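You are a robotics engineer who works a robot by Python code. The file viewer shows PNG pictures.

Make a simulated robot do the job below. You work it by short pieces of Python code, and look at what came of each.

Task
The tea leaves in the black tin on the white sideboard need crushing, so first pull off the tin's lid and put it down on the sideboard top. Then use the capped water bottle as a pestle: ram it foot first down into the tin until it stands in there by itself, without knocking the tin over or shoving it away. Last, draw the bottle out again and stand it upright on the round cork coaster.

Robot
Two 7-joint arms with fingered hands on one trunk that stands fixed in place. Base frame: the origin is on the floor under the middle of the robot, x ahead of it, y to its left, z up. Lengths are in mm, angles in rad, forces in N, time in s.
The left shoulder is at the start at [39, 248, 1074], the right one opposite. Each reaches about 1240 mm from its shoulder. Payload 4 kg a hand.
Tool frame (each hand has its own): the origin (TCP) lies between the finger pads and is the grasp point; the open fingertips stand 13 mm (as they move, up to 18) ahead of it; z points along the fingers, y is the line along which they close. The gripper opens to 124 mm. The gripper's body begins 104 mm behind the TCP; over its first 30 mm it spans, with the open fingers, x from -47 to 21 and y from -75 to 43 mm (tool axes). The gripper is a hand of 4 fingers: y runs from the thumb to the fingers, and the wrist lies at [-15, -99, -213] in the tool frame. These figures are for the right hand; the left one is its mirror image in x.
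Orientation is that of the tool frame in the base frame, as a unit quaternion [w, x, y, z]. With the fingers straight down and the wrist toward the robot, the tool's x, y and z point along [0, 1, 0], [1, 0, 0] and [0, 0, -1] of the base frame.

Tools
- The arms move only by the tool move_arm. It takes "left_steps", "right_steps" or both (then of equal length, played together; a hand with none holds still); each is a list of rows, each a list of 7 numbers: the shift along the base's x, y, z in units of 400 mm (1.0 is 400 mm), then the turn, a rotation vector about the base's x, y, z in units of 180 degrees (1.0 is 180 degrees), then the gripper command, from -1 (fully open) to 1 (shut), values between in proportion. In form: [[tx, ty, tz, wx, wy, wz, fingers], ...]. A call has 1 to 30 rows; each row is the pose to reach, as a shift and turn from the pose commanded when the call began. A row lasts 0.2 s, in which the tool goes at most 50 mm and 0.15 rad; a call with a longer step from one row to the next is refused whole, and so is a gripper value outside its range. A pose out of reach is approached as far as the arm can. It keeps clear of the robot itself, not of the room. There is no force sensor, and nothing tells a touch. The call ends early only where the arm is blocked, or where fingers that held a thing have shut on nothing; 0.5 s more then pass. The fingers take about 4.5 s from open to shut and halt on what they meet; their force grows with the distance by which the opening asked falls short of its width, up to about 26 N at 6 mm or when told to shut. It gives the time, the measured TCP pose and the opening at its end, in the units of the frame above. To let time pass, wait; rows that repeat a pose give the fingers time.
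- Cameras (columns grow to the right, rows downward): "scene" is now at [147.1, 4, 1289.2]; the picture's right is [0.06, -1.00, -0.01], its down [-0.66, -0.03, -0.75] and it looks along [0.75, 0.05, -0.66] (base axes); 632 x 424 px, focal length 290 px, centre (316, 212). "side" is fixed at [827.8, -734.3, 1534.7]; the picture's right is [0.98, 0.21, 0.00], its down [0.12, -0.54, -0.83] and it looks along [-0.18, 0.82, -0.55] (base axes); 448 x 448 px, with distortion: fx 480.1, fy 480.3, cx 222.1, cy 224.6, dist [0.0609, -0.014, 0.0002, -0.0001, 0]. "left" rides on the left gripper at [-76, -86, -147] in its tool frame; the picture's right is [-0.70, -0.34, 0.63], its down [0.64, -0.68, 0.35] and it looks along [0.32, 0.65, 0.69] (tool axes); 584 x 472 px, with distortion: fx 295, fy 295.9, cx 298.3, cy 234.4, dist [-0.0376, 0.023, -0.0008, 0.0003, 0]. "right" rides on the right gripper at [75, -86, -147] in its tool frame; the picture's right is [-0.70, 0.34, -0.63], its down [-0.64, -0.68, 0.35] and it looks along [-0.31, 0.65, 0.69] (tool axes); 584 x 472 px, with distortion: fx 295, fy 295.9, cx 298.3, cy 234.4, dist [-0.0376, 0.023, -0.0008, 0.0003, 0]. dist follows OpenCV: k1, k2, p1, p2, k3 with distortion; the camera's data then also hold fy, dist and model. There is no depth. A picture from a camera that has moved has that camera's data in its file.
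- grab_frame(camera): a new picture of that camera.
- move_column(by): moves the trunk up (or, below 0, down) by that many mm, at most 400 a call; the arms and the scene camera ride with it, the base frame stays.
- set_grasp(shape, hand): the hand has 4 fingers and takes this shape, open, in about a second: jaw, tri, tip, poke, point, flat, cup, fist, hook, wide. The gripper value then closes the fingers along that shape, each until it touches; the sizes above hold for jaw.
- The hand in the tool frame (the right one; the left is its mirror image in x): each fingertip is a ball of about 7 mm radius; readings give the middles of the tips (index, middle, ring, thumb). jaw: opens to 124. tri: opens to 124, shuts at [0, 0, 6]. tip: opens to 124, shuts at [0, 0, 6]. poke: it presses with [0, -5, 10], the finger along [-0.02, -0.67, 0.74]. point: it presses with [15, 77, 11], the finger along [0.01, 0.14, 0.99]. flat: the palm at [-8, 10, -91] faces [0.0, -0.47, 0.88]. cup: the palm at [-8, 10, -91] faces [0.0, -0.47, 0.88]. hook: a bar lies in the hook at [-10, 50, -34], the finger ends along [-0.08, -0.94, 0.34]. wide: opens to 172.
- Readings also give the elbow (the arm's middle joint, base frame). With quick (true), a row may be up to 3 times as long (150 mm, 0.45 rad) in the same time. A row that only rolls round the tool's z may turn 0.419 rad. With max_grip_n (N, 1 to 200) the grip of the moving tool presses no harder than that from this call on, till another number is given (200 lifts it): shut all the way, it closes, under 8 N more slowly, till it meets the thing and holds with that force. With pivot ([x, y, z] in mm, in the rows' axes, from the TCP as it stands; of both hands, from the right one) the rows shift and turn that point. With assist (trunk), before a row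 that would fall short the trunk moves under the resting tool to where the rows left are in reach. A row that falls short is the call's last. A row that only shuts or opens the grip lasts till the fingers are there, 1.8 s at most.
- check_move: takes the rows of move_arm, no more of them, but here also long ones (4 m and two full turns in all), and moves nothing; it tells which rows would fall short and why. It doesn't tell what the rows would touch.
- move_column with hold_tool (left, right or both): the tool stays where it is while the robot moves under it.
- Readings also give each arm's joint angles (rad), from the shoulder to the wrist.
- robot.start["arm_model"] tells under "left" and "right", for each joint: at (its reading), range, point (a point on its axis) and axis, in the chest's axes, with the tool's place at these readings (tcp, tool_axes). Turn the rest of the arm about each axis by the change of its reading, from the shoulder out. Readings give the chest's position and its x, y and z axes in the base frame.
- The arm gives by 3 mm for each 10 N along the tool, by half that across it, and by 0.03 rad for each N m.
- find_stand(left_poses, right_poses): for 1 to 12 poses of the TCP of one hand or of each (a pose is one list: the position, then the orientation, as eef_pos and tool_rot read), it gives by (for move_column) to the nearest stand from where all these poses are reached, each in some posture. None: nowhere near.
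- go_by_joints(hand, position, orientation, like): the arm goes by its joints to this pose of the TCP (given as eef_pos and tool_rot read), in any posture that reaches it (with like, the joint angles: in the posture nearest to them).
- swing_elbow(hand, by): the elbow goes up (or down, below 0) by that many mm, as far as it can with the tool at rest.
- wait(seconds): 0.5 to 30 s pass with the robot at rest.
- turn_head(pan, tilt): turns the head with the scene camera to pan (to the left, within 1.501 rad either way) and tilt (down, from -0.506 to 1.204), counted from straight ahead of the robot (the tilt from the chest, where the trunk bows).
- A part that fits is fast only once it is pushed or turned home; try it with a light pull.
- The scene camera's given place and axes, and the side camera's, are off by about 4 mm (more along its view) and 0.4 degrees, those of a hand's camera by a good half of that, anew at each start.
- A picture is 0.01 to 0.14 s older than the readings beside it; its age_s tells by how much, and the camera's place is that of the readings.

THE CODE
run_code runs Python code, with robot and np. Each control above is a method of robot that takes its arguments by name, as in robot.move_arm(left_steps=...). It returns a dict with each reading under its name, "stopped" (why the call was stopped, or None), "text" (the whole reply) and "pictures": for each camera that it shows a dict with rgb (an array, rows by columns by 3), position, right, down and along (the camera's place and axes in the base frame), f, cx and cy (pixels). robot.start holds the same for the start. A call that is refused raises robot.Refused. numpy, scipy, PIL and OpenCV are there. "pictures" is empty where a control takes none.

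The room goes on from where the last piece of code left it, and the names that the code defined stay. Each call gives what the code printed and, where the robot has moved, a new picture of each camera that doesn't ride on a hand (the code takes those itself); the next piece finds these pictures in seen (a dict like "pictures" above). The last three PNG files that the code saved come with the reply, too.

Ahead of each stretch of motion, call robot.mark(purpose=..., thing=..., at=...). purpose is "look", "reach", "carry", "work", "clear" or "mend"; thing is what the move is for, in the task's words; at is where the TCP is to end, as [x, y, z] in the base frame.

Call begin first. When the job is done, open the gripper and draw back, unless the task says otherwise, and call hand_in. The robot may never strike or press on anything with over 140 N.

Request:
begin()

```text
The code runs in /workdir/runs/start0.
t: 0.0
left_eef_pos: [747.0, 238.7, 1196.6]
left_tool_rot: [0.0, 0.707, 0.707, -0.001]
left_grip_width: 123.8
left_shape: jaw
left_fingertips: [[-7.5, 69.4, 4.8], [9.2, 69.4, 4.6], [26.0, 69.7, 0.7], [-0.8, -69.7, 1.6]]
left_joint angles: [1.735, 0.719, -0.881, 1.765, 1.148, -1.874, 0.82]
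left_elbow: [448.5, 567.9, 1108.7]
right_eef_pos: [534.0, -339.6, 1160.3]
right_tool_rot: [-0.002, 0.707, 0.707, -0.001]
right_grip_width: 123.8
right_shape: jaw
right_fingertips: [[8.5, 69.7, 5.1], [-9.6, 68.9, 5.3], [-26.3, 70.2, 0.3], [0.0, -69.1, 0.8]]
right_joint angles: [1.499, 1.031, -0.522, 2.234, 1.395, -2.014, 0.941]
right_elbow: [321.0, -682.4, 1046.2]
trunk travel left (down, up): [-236.0, 241.0]
chest position: [4.0, -1.6, 1078.0]
chest axes: [[0.9894, 0.0001, -0.1449], [0.0, 1.0, 0.0009], [0.1449, -0.0008, 0.9894]]
head pan, tilt: [0.056, 0.571]
at 0 s; pictures: scene, side
```

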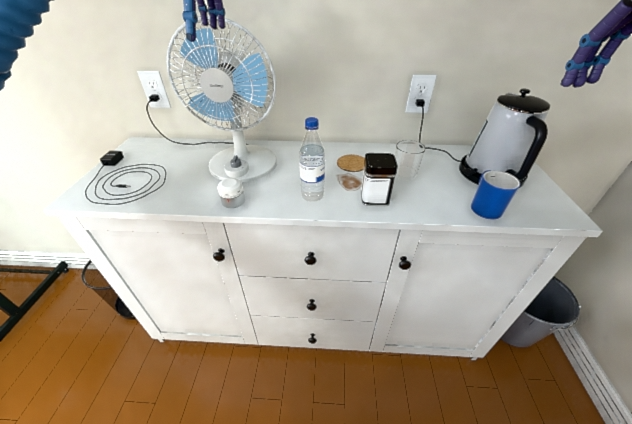

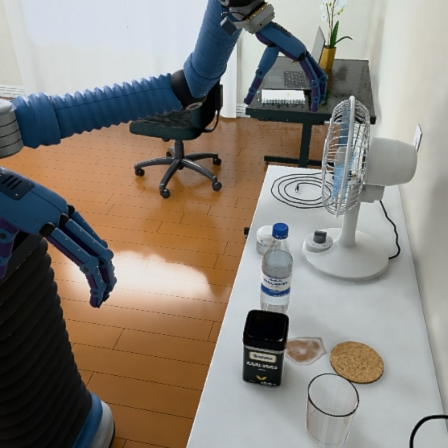

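```python
from PIL import Image
import cv2, json
S=robot.start
print({k:v for k,v in S.items() if k not in('pictures','text')})
for k,p in S['pictures'].items():
    print(k,{a:b for a,b in p.items() if a!='rgb'})
def crop(p,box,s,name):
    im=Image.fromarray(p['rgb']).crop(box)
    im=im.resize((im.width*s,im.height*s),Image.BICUBIC); im.save(name)
P0=S['pictures']
crop(P0['scene'],(280,100,440,220),7,'a.png')
crop(P0['side'],(220,210,400,448),5,'b.png')
```

```text
{'stopped': None, 't': 0.0, 'left_eef_pos': [747.0, 238.7, 1196.6], 'left_tool_rot': [0.0, 0.707, 0.707, -0.001], 'left_grip_width': 123.8, 'left_shape': 'jaw', 'left_fingertips': [[-7.5, 69.4, 4.8], [9.2, 69.4, 4.6], [26.0, 69.7, 0.7], [-0.8, -69.7, 1.6]], 'left_joint angles': [1.735, 0.719, -0.881, 1.765, 1.148, -1.874, 0.82], 'left_elbow': [448.5, 567.9, 1108.7], 'right_eef_pos': [534.0, -339.6, 1160.3], 'right_tool_rot': [-0.002, 0.707, 0.707, -0.001], 'right_grip_width': 123.8, 'right_shape': 'jaw', 'right_fingertips': [[8.5, 69.7, 5.1], [-9.6, 68.9, 5.3], [-26.3, 70.2, 0.3], [0.0, -69.1, 0.8]], 'right_joint angles': [1.499, 1.031, -0.522, 2.234, 1.395, -2.014, 0.941], 'right_elbow': [321.0, -682.4, 1046.2], 'trunk travel left (down, up)': [-236.0, 241.0], 'chest position': [4.0, -1.6, 1078.0], 'chest axes': [[0.9894, 0.0001, -0.1449], [0.0, 1.0, 0.0009], [0.1449, -0.0008, 0.9894]], 'head pan, tilt': [0.056, 0.571], 'arm_model': {'left': {'at': [1.73521, 0.7182, -0.88209, 1.7654, 1.14912, -1.87413, 0.82065], 'range': [[-1.15192, 2.96706], [-0.40143, 2.56563], [-2.56563, 2.56563], [0.03491, 2.51327], [-2.86234, 2.86234], [-2.00713, 2.00713], [-3.00197, 3.00197]], 'point': [[34.3, 163.7, 1.3], [34.3, 249.0, 1.2], [150.1, 351.6, 20.9], [434.6, 570.0, 93.0], [501.3, 482.4, 206.2], [580.5, 254.9, 426.4], [619.8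, 254.8, 387.9]], 'axis': [[-0.0001, -1.0, 0.0008], [-0.1687, 0.0009, 0.9857], [-0.7422, -0.6581, -0.1264], [0.5424, -0.4791, -0.6901], [-0.2427, 0.6971, -0.6747], [-0.5118, -0.6828, -0.5213], [-0.7139, 0.0006, 0.7002]], 'slides': [False, False, False, False, False, False, False], 'tcp': [710.2, 239.7, 230.3], 'tool_axes': [[-0.0006, 1.0, -0.0014], [0.9889, 0.0008, 0.1488], [0.1488, -0.0013, -0.9889]]}, 'right': {'at': [1.49924, 1.03219, -0.52098, 2.23385, 1.39469, -2.01481, 0.94003], 'range': [[-1.15192, 2.96706], [-0.40143, 2.56563], [-2.56563, 2.56563], [0.03491, 2.51327], [-2.86234, 2.86234], [-2.00713, 2.00713], [-3.00197, 3.00197]], 'point': [[34.2, -161.8, 1.6], [34.2, -247.1, 1.6], [114.0, -381.1, -3.6], [318.0, -684.2, 14.9], [353.8, -591.1, 137.2], [375.5, -352.7, 359.2], [414.8, -352.8, 320.6]], 'axis': [[-0.0001, -1.0, 0.0008], [-0.0664, -0.0008, -0.9978], [0.5116, -0.8586, -0.0333], [-0.7099, -0.4443, 0.5465], [0.0665, 0.7302, 0.68], [0.5659, -0.5889, 0.577], [0.7135, -0.0008, -0.7006]], 'slides': [False, False, False, False, False, False, False], 'tcp': [505.1, -338.0, 163.0], 'tool_axes': [[-0.0002, 1.0, -0.0013], [0.989, 0.0003, 0.1482], [0.1482, -0.0012, -0.989]]}}}
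scene {'position': array([ 147.1,    4. , 1289.2]), 'right': array([ 0.0555, -0.9984, -0.009 ]), 'down': array([-0.6556, -0.0296, -0.7545]), 'along': array([ 0.7531,  0.0477, -0.6562]), 'f': 290.3, 'cx': 316.0, 'cy': 212.0, 'age_s': 0.053}
right {'position': array([ 449.1, -264.5, 1308.1]), 'right': array([ 0.3393, -0.6963,  0.6325]), 'down': array([-0.682 , -0.6452, -0.3445]), 'along': array([ 0.6479, -0.3143, -0.6938]), 'f': 295.0, 'cx': 298.3, 'cy': 234.4, 'fy': 295.9, 'dist': array([-0.0376,  0.023 , -0.0008,  0.0003,  0.    ]), 'model': 'radial', 'age_s': 0.035}
left {'position': array([ 661.7,  161.3, 1343.6]), 'right': array([-0.3369, -0.6964, -0.6337]), 'down': array([-0.6827,  0.6442, -0.345 ]), 'along': array([ 0.6484,  0.3164, -0.6924]), 'f': 295.0, 'cx': 298.3, 'cy': 234.4, 'fy': 295.9, 'dist': array([-0.0376,  0.023 , -0.0008,  0.0003,  0.    ]), 'model': 'radial', 'age_s': 0.022}
side {'position': array([ 827.8, -734.3, 1534.7]), 'right': array([0.9775, 0.2107, 0.    ]), 'down': array([ 0.1162, -0.5392, -0.8341]), 'along': array([-0.1758,  0.8154, -0.5516]), 'f': 480.1, 'cx': 222.1, 'cy': 224.6, 'fy': 480.3, 'dist': array([ 0.0609, -0.014 ,  0.0002, -0.0001,  0.    ]), 'model': 'radial', 'age_s': 0.031}
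at 0 s; pictures: a.png, b.png
```

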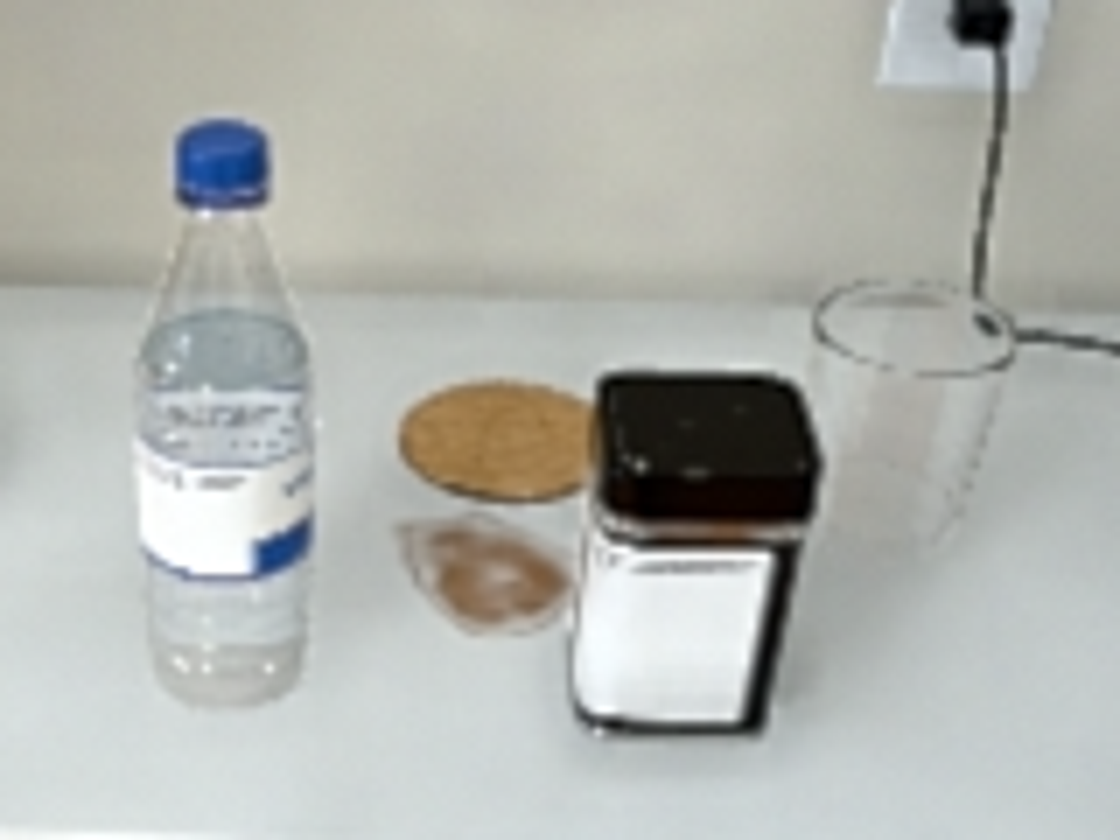

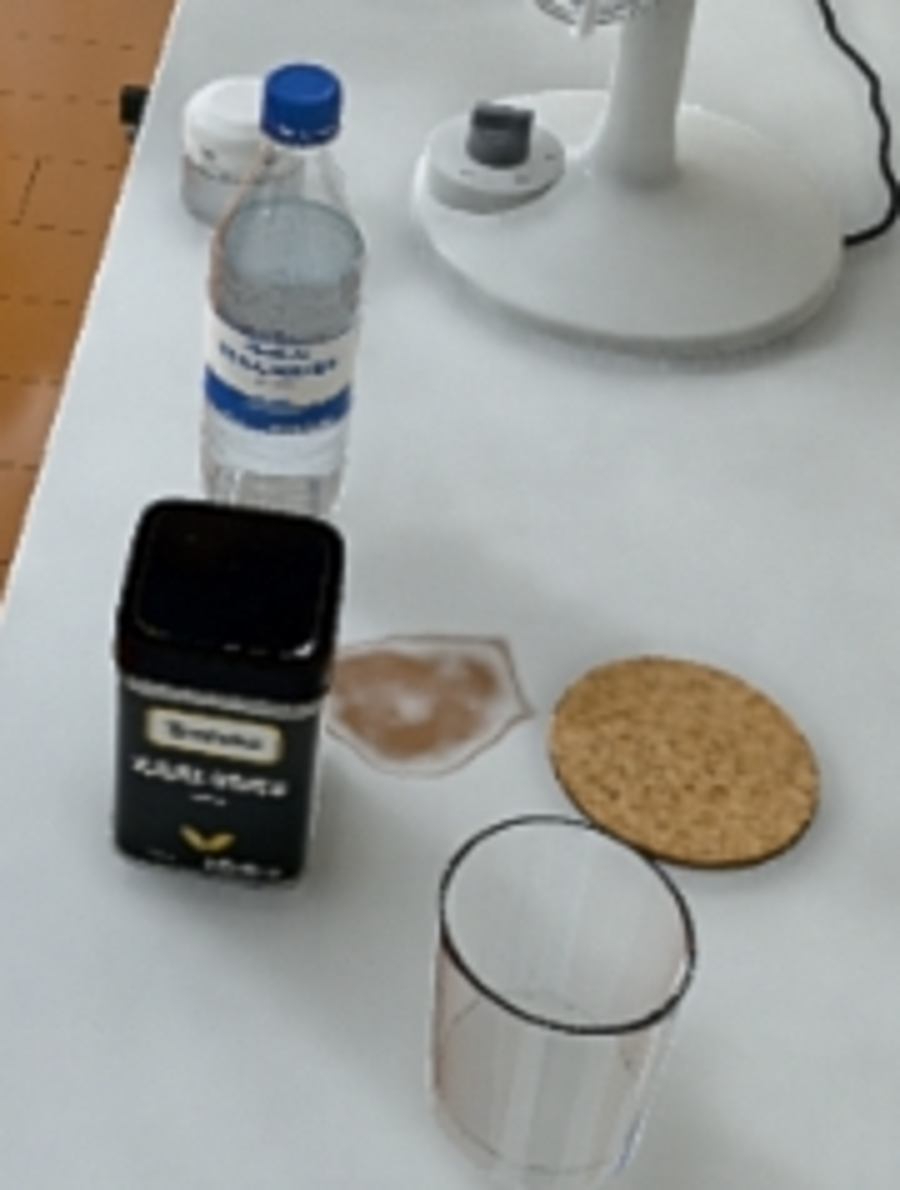

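```python
def K(p): return np.array([[p['f'],0,p['cx']],[0,p.get('fy',p['f']),p['cy']],[0,0,1.]])
def Rm(p): return np.array([p['right'],p['down'],p['along']],float)
def ray(p,u,v):
    d=np.array(p.get('dist',np.zeros(5)),float)
    x=cv2.undistortPoints(np.array([[[u,v]]],float),K(p),d)[0,0]
    r=Rm(p).T@np.array([x[0],x[1],1]); return np.array(p['position'],float),r/np.linalg.norm(r)
def proj(p,X):
    X=np.atleast_2d(np.array(X,float)); c=(X-p['position'])@Rm(p).T
    d=np.array(p.get('dist',np.zeros(5)),float)
    return cv2.projectPoints(c,np.zeros(3),np.zeros(3),K(p),d)[0][:,0]
def onz(p,u,v,z):
    o,r=ray(p,u,v); return o+r*(z-o[2])/r[2]
def tri(*obs):
    A=np.zeros((3,3));b=np.zeros(3);L=[]
    for p,u,v in obs:
        o,r=ray(p,u,v);M=np.eye(3)-np.outer(r,r);A+=M;b+=M@o;L.append((o,M))
    X=np.linalg.solve(A,b)
    return X.round(1),[round(float(np.linalg.norm(M@(X-o))),1) for o,M in L]
sc,sd=P0['scene'],P0['side']
a=lambda x,y:(sc,280+x/7-.5,100+y/7-.5)
b=lambda x,y:(sd,220+x/5-.5,210+y/5-.5)
print('cap top',tri(a(223,143),b(303,85)))
print('coaster',tri(a(507,438),b(684,759)))
print('tin top',tri(a(708,425),b(233,582)))
print('glass top',tri(a(914,328),b(567,923)))
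print('stain',tri(a(497,578),b(412,706)))
Image.fromarray(P0['left']['rgb']).resize((1168,944),Image.BICUBIC).save('l.png')
Image.fromarray(P0['right']['rgb']).resize((1168,944),Image.BICUBIC).save('r.png')
```

```text
cap top (array([ 774.4,   51.2, 1016.1]), [0.9, 0.9])
coaster (array([947.3, -62. , 804. ]), [1.7, 1.7])
tin top (array([ 775.5, -117.7,  915. ]), [1.4, 1.4])
glass top (array([ 896. , -216.4,  890.1]), [1.4, 1.4])
stain (array([844. , -54.3, 799.5]), [1.7, 1.7])
at 0 s; pictures: l.png, r.png
```

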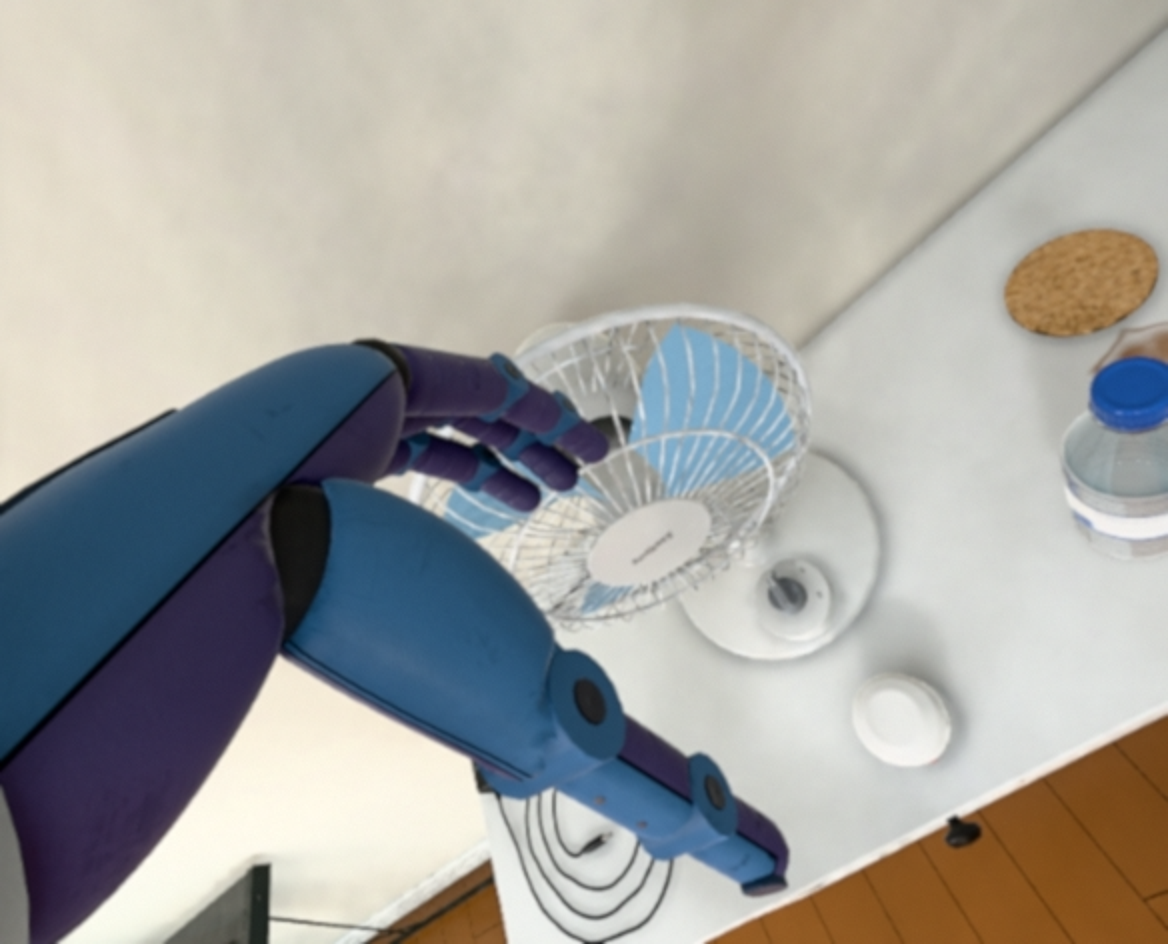

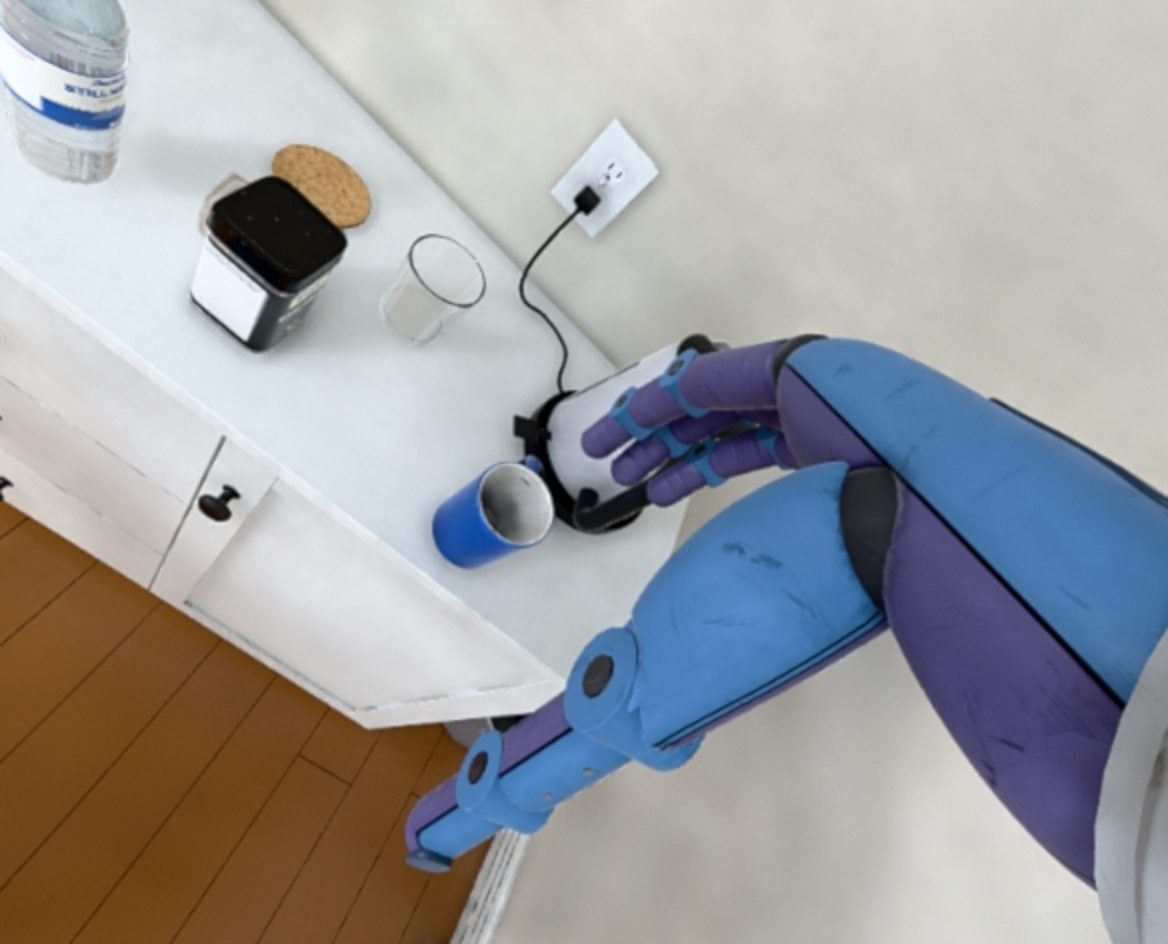

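```python
rc,lc=P0['right'],P0['left']
r_=lambda x,y:(rc,x/2-.5,y/2-.5)
l_=lambda x,y:(lc,x/2-.5,y/2-.5)
print('coaster',tri(a(507,438),b(684,759),r_(322,185),l_(1081,282)))
print('cap',tri(a(223,143),b(303,85),l_(1135,384)))
print('tin',tri(a(708,425),b(233,582),r_(279,227)))
print('glass',tri(a(914,328),b(567,923),r_(447,271)))
print('mug top',tri((sc,501.5,180),r_(516,504)))
print('jar top',tri((sc,230,185),b(240,108),l_(897,719)))
for uv in[(56,211),(602,231),(127,138),(530,148)]: print('board',onz(sc,*uv,800).round())
for n,pp in[('sc',[a(600,372),a(800,375),a(822,478),a(598,475)]),('sd',[b(145,497),b(350,520),b(328,668),b(112,640)])]:
    print(n,[onz(*q,915).round() for q in pp])
crop(rc,(80,60,200,190),8,'a.png')
crop(sd,(232,300,302,395),12,'b.png')
crop(sc,(352,145,408,212),16,'c.png')
```

```text
coaster (array([946.7, -64.1, 806. ]), [3.3, 1.4, 0.8, 2.1])
cap (array([ 775.9,   50.3, 1016.7]), [1.5, 1.9, 2.3])
tin (array([ 775.6, -117.8,  915.1]), [1.5, 1.4, 0.2])
glass (array([ 896. , -217. ,  890.2]), [1.8, 1.1, 1.0])
mug top (array([ 739.4, -398.1,  892. ]), [1.6, 1.6])
jar top (array([733.5, 257.8, 861. ]), [0.8, 3.8, 4.3])
board [682. 718. 800.]
board [ 671. -638.  800.]
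board [1091.  757.  800.]
board [1072. -668.  800.]
sc [array([813., -82., 915.]), array([ 814., -154.,  915.]), array([ 745., -152.,  915.]), array([743., -76., 915.])]
sd [array([737., -84., 915.]), array([812., -80., 915.]), array([ 812., -152.,  915.]), array([ 738., -155.,  915.])]
at 0 s; pictures: a.png, b.png, c.png
```

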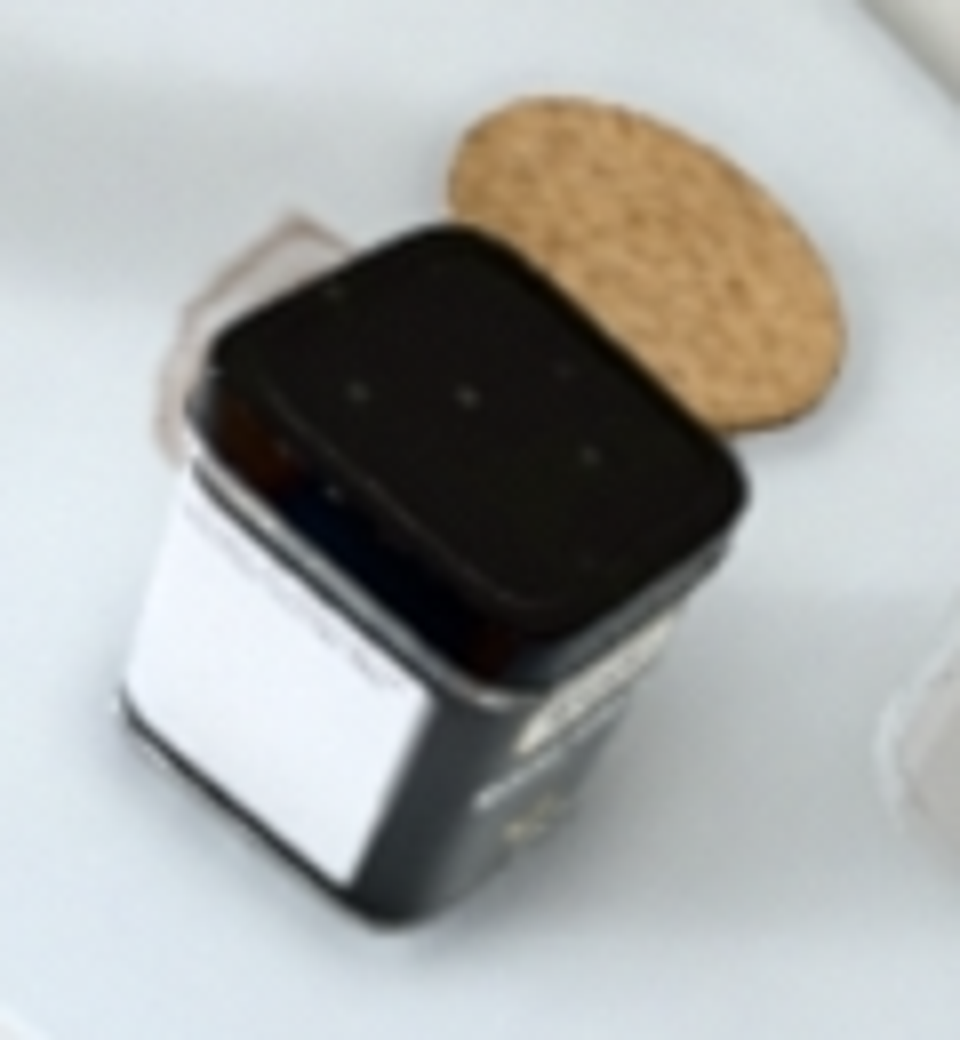

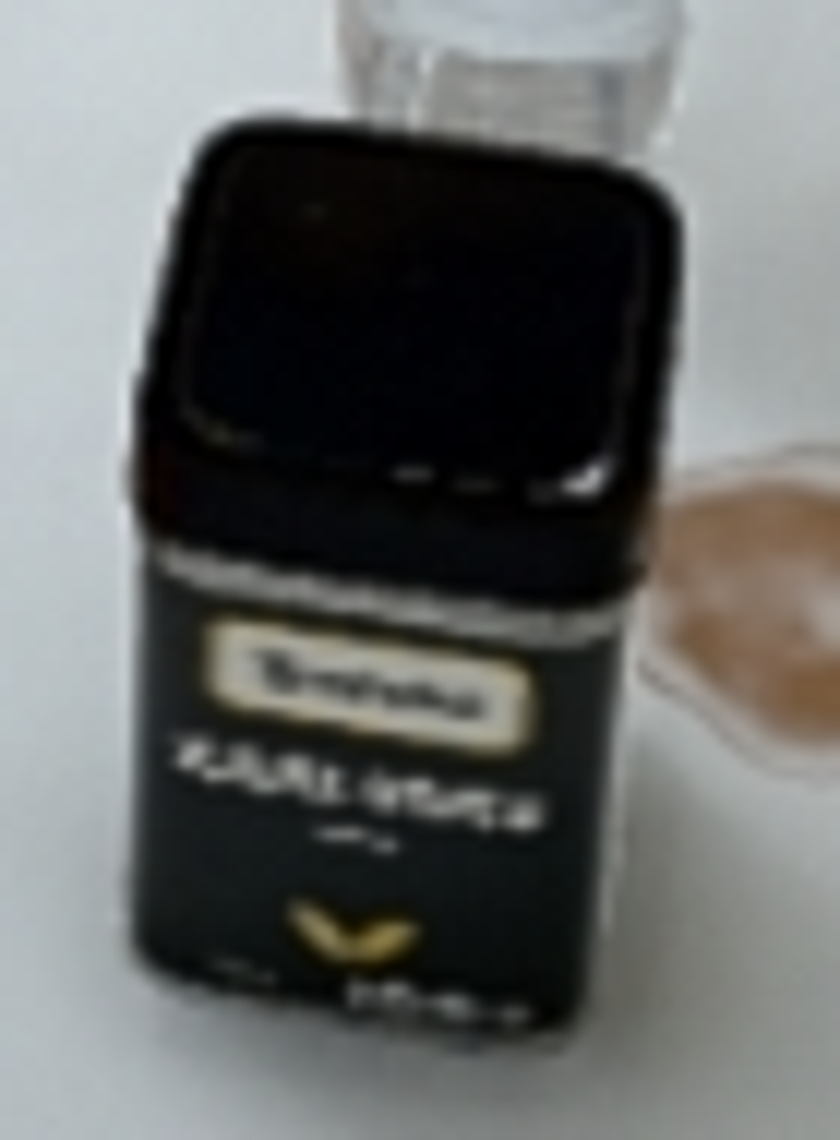

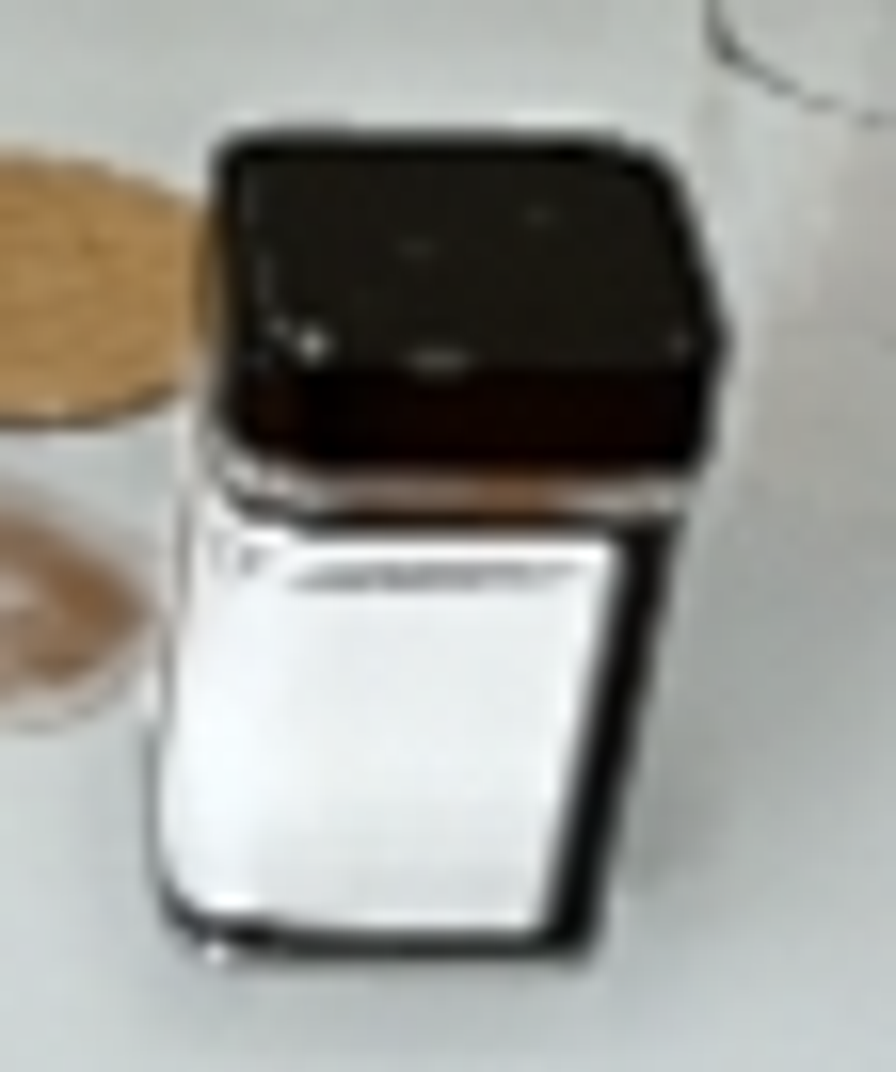

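```python
def rsq(cx,cy,w,z,yaw=0,r=12,w2=None,n=6):
    w2=w if w2 is None else w2
    pts=[]
    for k,(sx,sy) in enumerate([(1,1),(-1,1),(-1,-1),(1,-1)]):
        for t in np.linspace(k*np.pi/2,(k+1)*np.pi/2,n):
            pts.append([sx*(w/2-r)+r*np.cos(t),sy*(w2/2-r)+r*np.sin(t)])
    pts=np.array(pts);c,s=np.cos(yaw),np.sin(yaw)
    pts=pts@np.array([[c,s],[-s,c]])+[cx,cy]
    return np.c_[pts,np.full(len(pts),z)]
def circ(cx,cy,r,z,n=40):
    t=np.linspace(0,2*np.pi,n,endpoint=False);return np.c_[cx+r*np.cos(t),cy+r*np.sin(t),np.full(n,z)]
def ov(p,box,s,curves,name=None,gamma=1,pts=None):
    im=Image.fromarray(p['rgb']).crop(box);im=np.array(im.resize((im.width*s,im.height*s),Image.BICUBIC))
    im=(255*(im/255.)**gamma).astype(np.uint8).copy()
    cols=[(255,0,0),(0,200,0),(0,120,255),(255,0,255),(255,160,0),(0,255,255)]
    for i,c in enumerate(curves):
        q=((proj(p,c)+.5-np.array(box[:2]))*s).astype(np.int32)
        cv2.polylines(im,[q],True,cols[i%6],1,cv2.LINE_AA)
    if pts is not None:
        for q in ((proj(p,pts)+.5-np.array(box[:2]))*s).astype(np.int32): cv2.circle(im,tuple(int(v) for v in q),3,(255,255,0),-1)
    if name: Image.fromarray(im).save(name)
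    return im
def hcat(ims,name):
    H=max(i.shape[0] for i in ims)
    Image.fromarray(np.hstack([np.pad(i,((0,H-i.shape[0]),(0,4),(0,0))) for i in ims])).save(name)
T=(775.6,-117.8);yw=np.radians(1.5)
cv=[rsq(*T,76,915,yw),rsq(*T,76,895,yw),rsq(*T,73,801,yw)]
hcat([ov(rc,(85,75,185,185),6,cv,gamma=.6),ov(sd,(232,300,302,395),8,cv,gamma=.6),ov(sc,(352,145,408,212),10,cv,gamma=.6)],'a.png')
B=(775.5,50.5)
cv=[circ(*B,15.5,1016),circ(*B,15.5,1000),circ(*B,31,940),circ(*B,31,890),circ(*B,31,812)]
hcat([ov(rc,(0,0,80,100),6,cv),ov(sd,(250,215,305,325),7,cv),ov(sc,(292,110,332,208),8,cv),ov(lc,(520,170,584,290),6,cv)],'b.png')
```

```text
at 0 s; pictures: a.png, b.png
```

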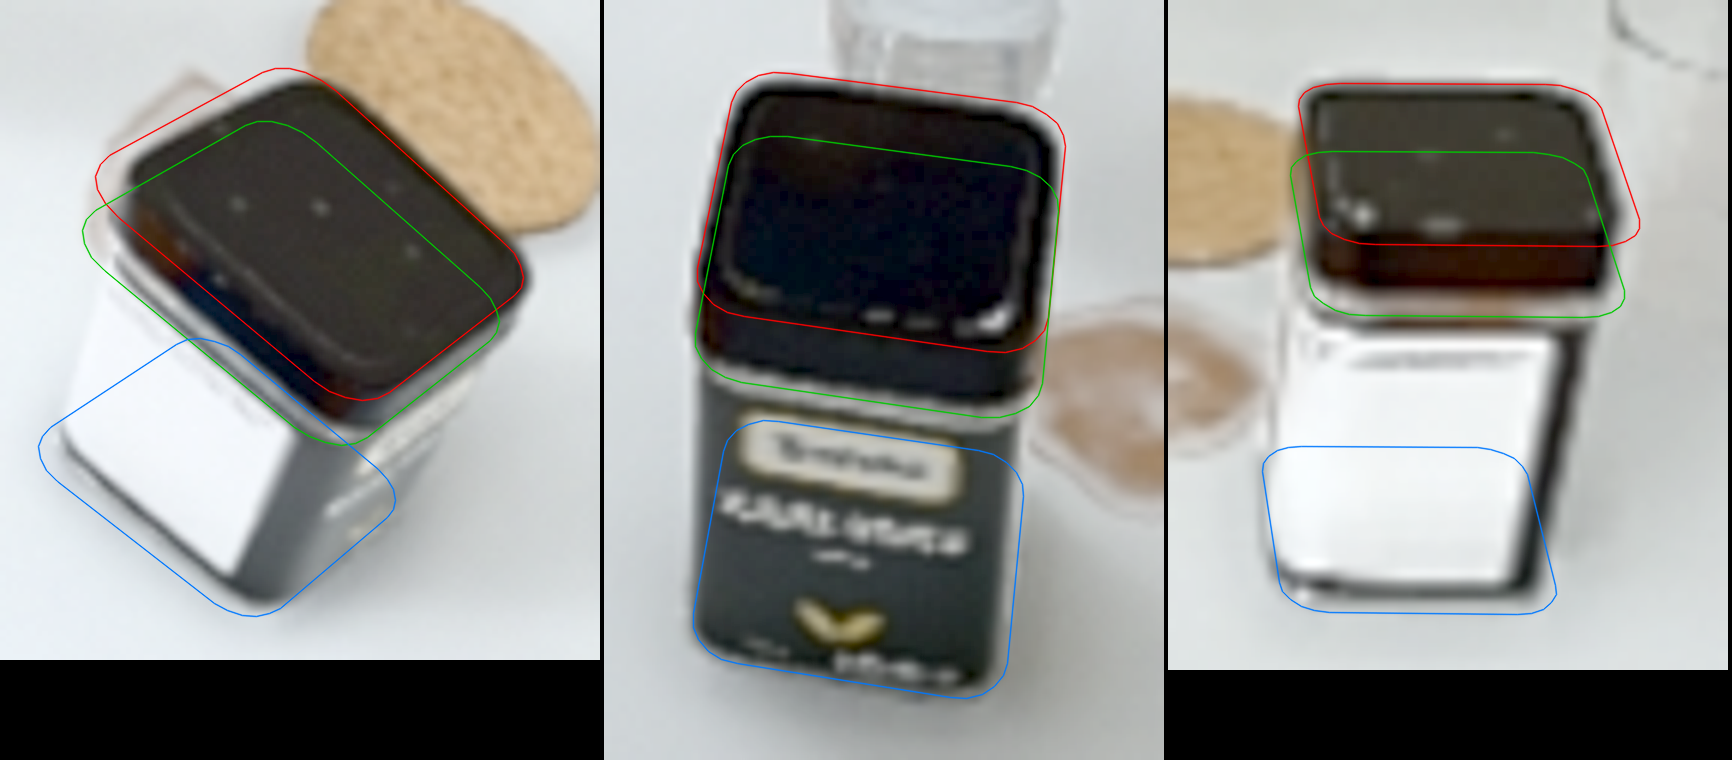

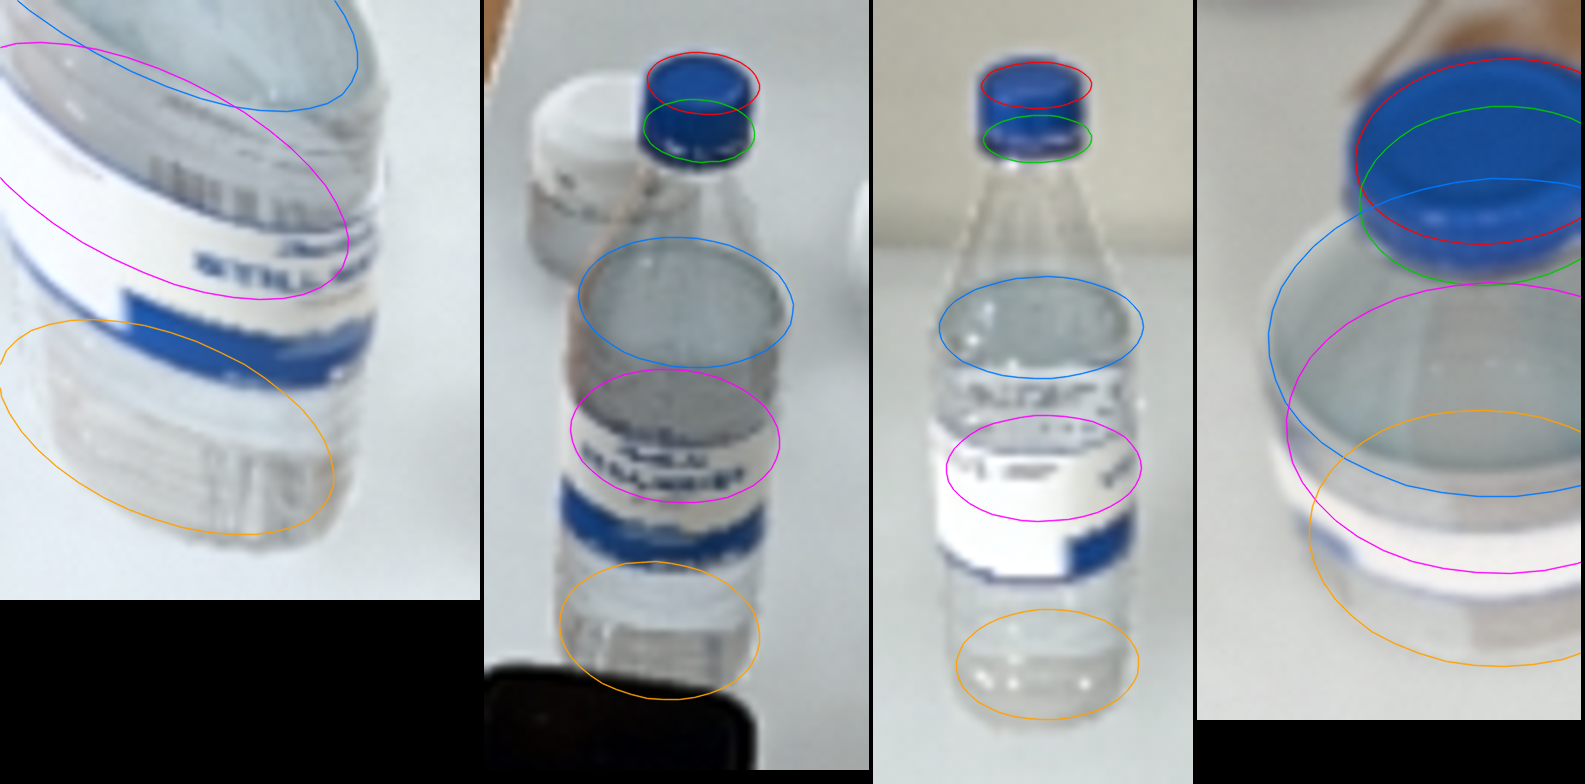

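```python
from scipy.spatial.transform import Rotation as Ro, Slerp
from scipy.interpolate import CubicSpline, PchipInterpolator
cur=dict(S)
def q2R(q): return Ro.from_quat([q[1],q[2],q[3],q[0]])
def R2q(R): q=R.as_quat(); return [q[3],q[0],q[1],q[2]]
def axes(y,z):
    y=np.array(y,float);z=np.array(z,float);z/=np.linalg.norm(z);y-=z*(y@z);y/=np.linalg.norm(y)
    return Ro.from_matrix(np.c_[np.cross(y,z),y,z])
def pose(h): return np.array(cur[h+'_eef_pos']),q2R(cur[h+'_tool_rot'])
def row(h,p,R,g):
    p0,R0=pose(h); return [*((np.array(p)-p0)/400),*((R*R0.inv()).as_rotvec()/np.pi),g]
for pd in (10,20,30):
    p=np.radians(pd)
    Rf=axes([0,-1,0],[np.cos(p),0,-np.sin(p)])
    tg=np.array([766,-118,852.])
    print('front',pd,robot.check_move(right_steps=[row('right',tg-Rf.apply([0,0,90]),Rf,-1),row('right',tg,Rf,-1)])['text'])
p=np.radians(28);Rs=axes([1,0,0],[0,np.cos(p),-np.sin(p)]);tg=np.array([776,-128,850.])
print('side',robot.check_move(right_steps=[row('right',tg-Rs.apply([0,0,70]),Rs,-1),row('right',tg,Rs,-1)])['text'])
Rd=axes([1,0,0],[0,0,-1])
print(robot.check_move(left_steps=[row('left',q,Rd,-1) for q in ([776,-118,1060],[776,-118,917],[776,-118,1060],[750,150,1060],[750,150,820],[750,150,1060],[775,50,1015],[775,50,1150],[776,-118,1150],[947,-63,1150],[947,-63,1020])])['text'])
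print('fan hub',tri((sc,215.5,85.5),l_(650,545)))
print('fan base',tri((sc,242,163),(sd,346,253)), 'edge',onz(sc,276,162,808),onz(sd,345,279,805),onz(sd,303,248,808))
print('fan cage right',tri((sc,275,80),l_(812,420)),'top',tri((sc,207,17),(sd,352,97)))
print('jar',onz(sc,219,200,815),onz(sc,245,200,815))
```

```text
front 10 right hand would fall short: row 1 (row 1: joint 4 at its end (1 is at the shoulder); short by 241.0 mm and 1.222 rad; another posture of the arm reaches the last pose; with assist the robot looks for a place from which the rows are in reach)
right fingertips at the last pose, as now bent (base frame): [[771.0, -186.0, 861.0], [768.0, -186.0, 844.0], [760.0, -187.0, 828.0], [766.0, -48.0, 853.0]]
front 20 right hand would fall short: row 1, 2 (row 1: joint 6, 7 at its end (1 is at the shoulder); short by 79.0 mm and 0.401 rad; another posture of the arm reaches the last pose; with assist the robot looks for a place from which the rows are in reach)
right fingertips at the last pose, as now bent (base frame): [[772.0, -186.0, 860.0], [766.0, -186.0, 844.0], [756.0, -187.0, 829.0], [766.0, -48.0, 853.0]]
front 30 right hand would fall short: row 1, 2 (row 1: joint 6, 7 at its end (1 is at the shoulder); short by 68.0 mm and 0.332 rad; another posture of the arm reaches the last pose; with assist the robot looks for a place from which the rows are in reach)
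right fingertips at the last pose, as now bent (base frame): [[773.0, -186.0, 858.0], [765.0, -186.0, 844.0], [752.0, -187.0, 831.0], [766.0, -48.0, 853.0]]
side every row is in reach
right fingertips at the last pose, as now bent (base frame): [[844.0, -119.0, 857.0], [844.0, -127.0, 842.0], [845.0, -140.0, 829.0], [706.0, -126.0, 851.0]]
every row is in reach
left fingertips at the last pose, as now bent (base frame): [[1015.0, -71.0, 1017.0], [1015.0, -54.0, 1017.0], [1016.0, -37.0, 1022.0], [877.0, -63.0, 1021.0]]
fan hub (array([ 847.3,  281. , 1066.3]), [1.9, 1.9])
fan base (array([928.2, 286. , 804.2]), [0.9, 0.9]) edge [933.84561026 178.48152483 808.        ] [925.42837846 179.27099517 805.        ] [820.76295722 277.68222726 808.        ]
fan cage right (array([ 837.7,  151. , 1080.1]), [13.1, 13.1]) top (array([ 883.9,  282.7, 1199.6]), [2.2, 2.2])
jar [727.76652806 295.62794753 815.        ] [730.79965301 227.16784309 815.        ]
at 0 s; pictures: scene, side
```

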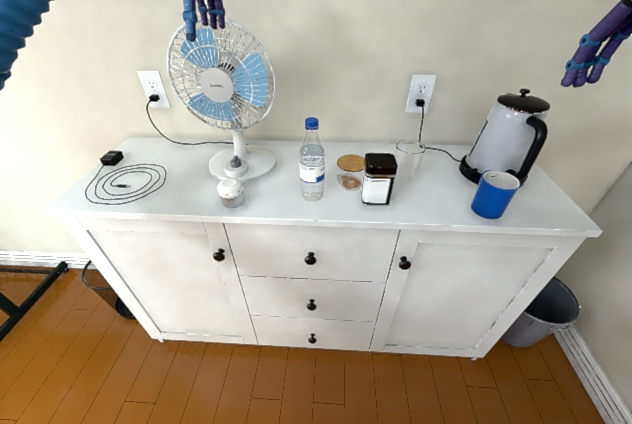

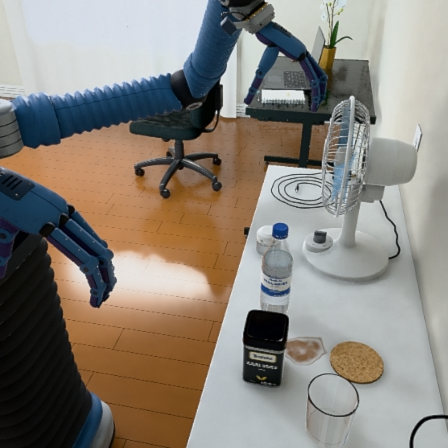

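```python
pl,Rl=pose('left');pr,Rr=pose('right')
pts=[lc['position'],rc['position'],pl+Rl.apply([15,-99,-213]),pr+Rr.apply([-15,-99,-213])]+list(pl+Rl.apply(cur['left_fingertips']))+list(pr+Rr.apply(cur['right_fingertips']))
ov(sd,(0,0,350,330),4,[],'a.png',pts=pts)
hcat([ov(sc,(170,0,250,60),8,[],pts=pts),ov(sc,(550,20,632,100),8,[],pts=pts)],'b.png')
hcat([ov(lc,(220,170,420,460),4,[],pts=pts[4:8]),ov(rc,(180,170,380,460),4,[],pts=pts[8:])],'c.png')
```

```text
at 0 s; pictures: a.png, b.png, c.png
```

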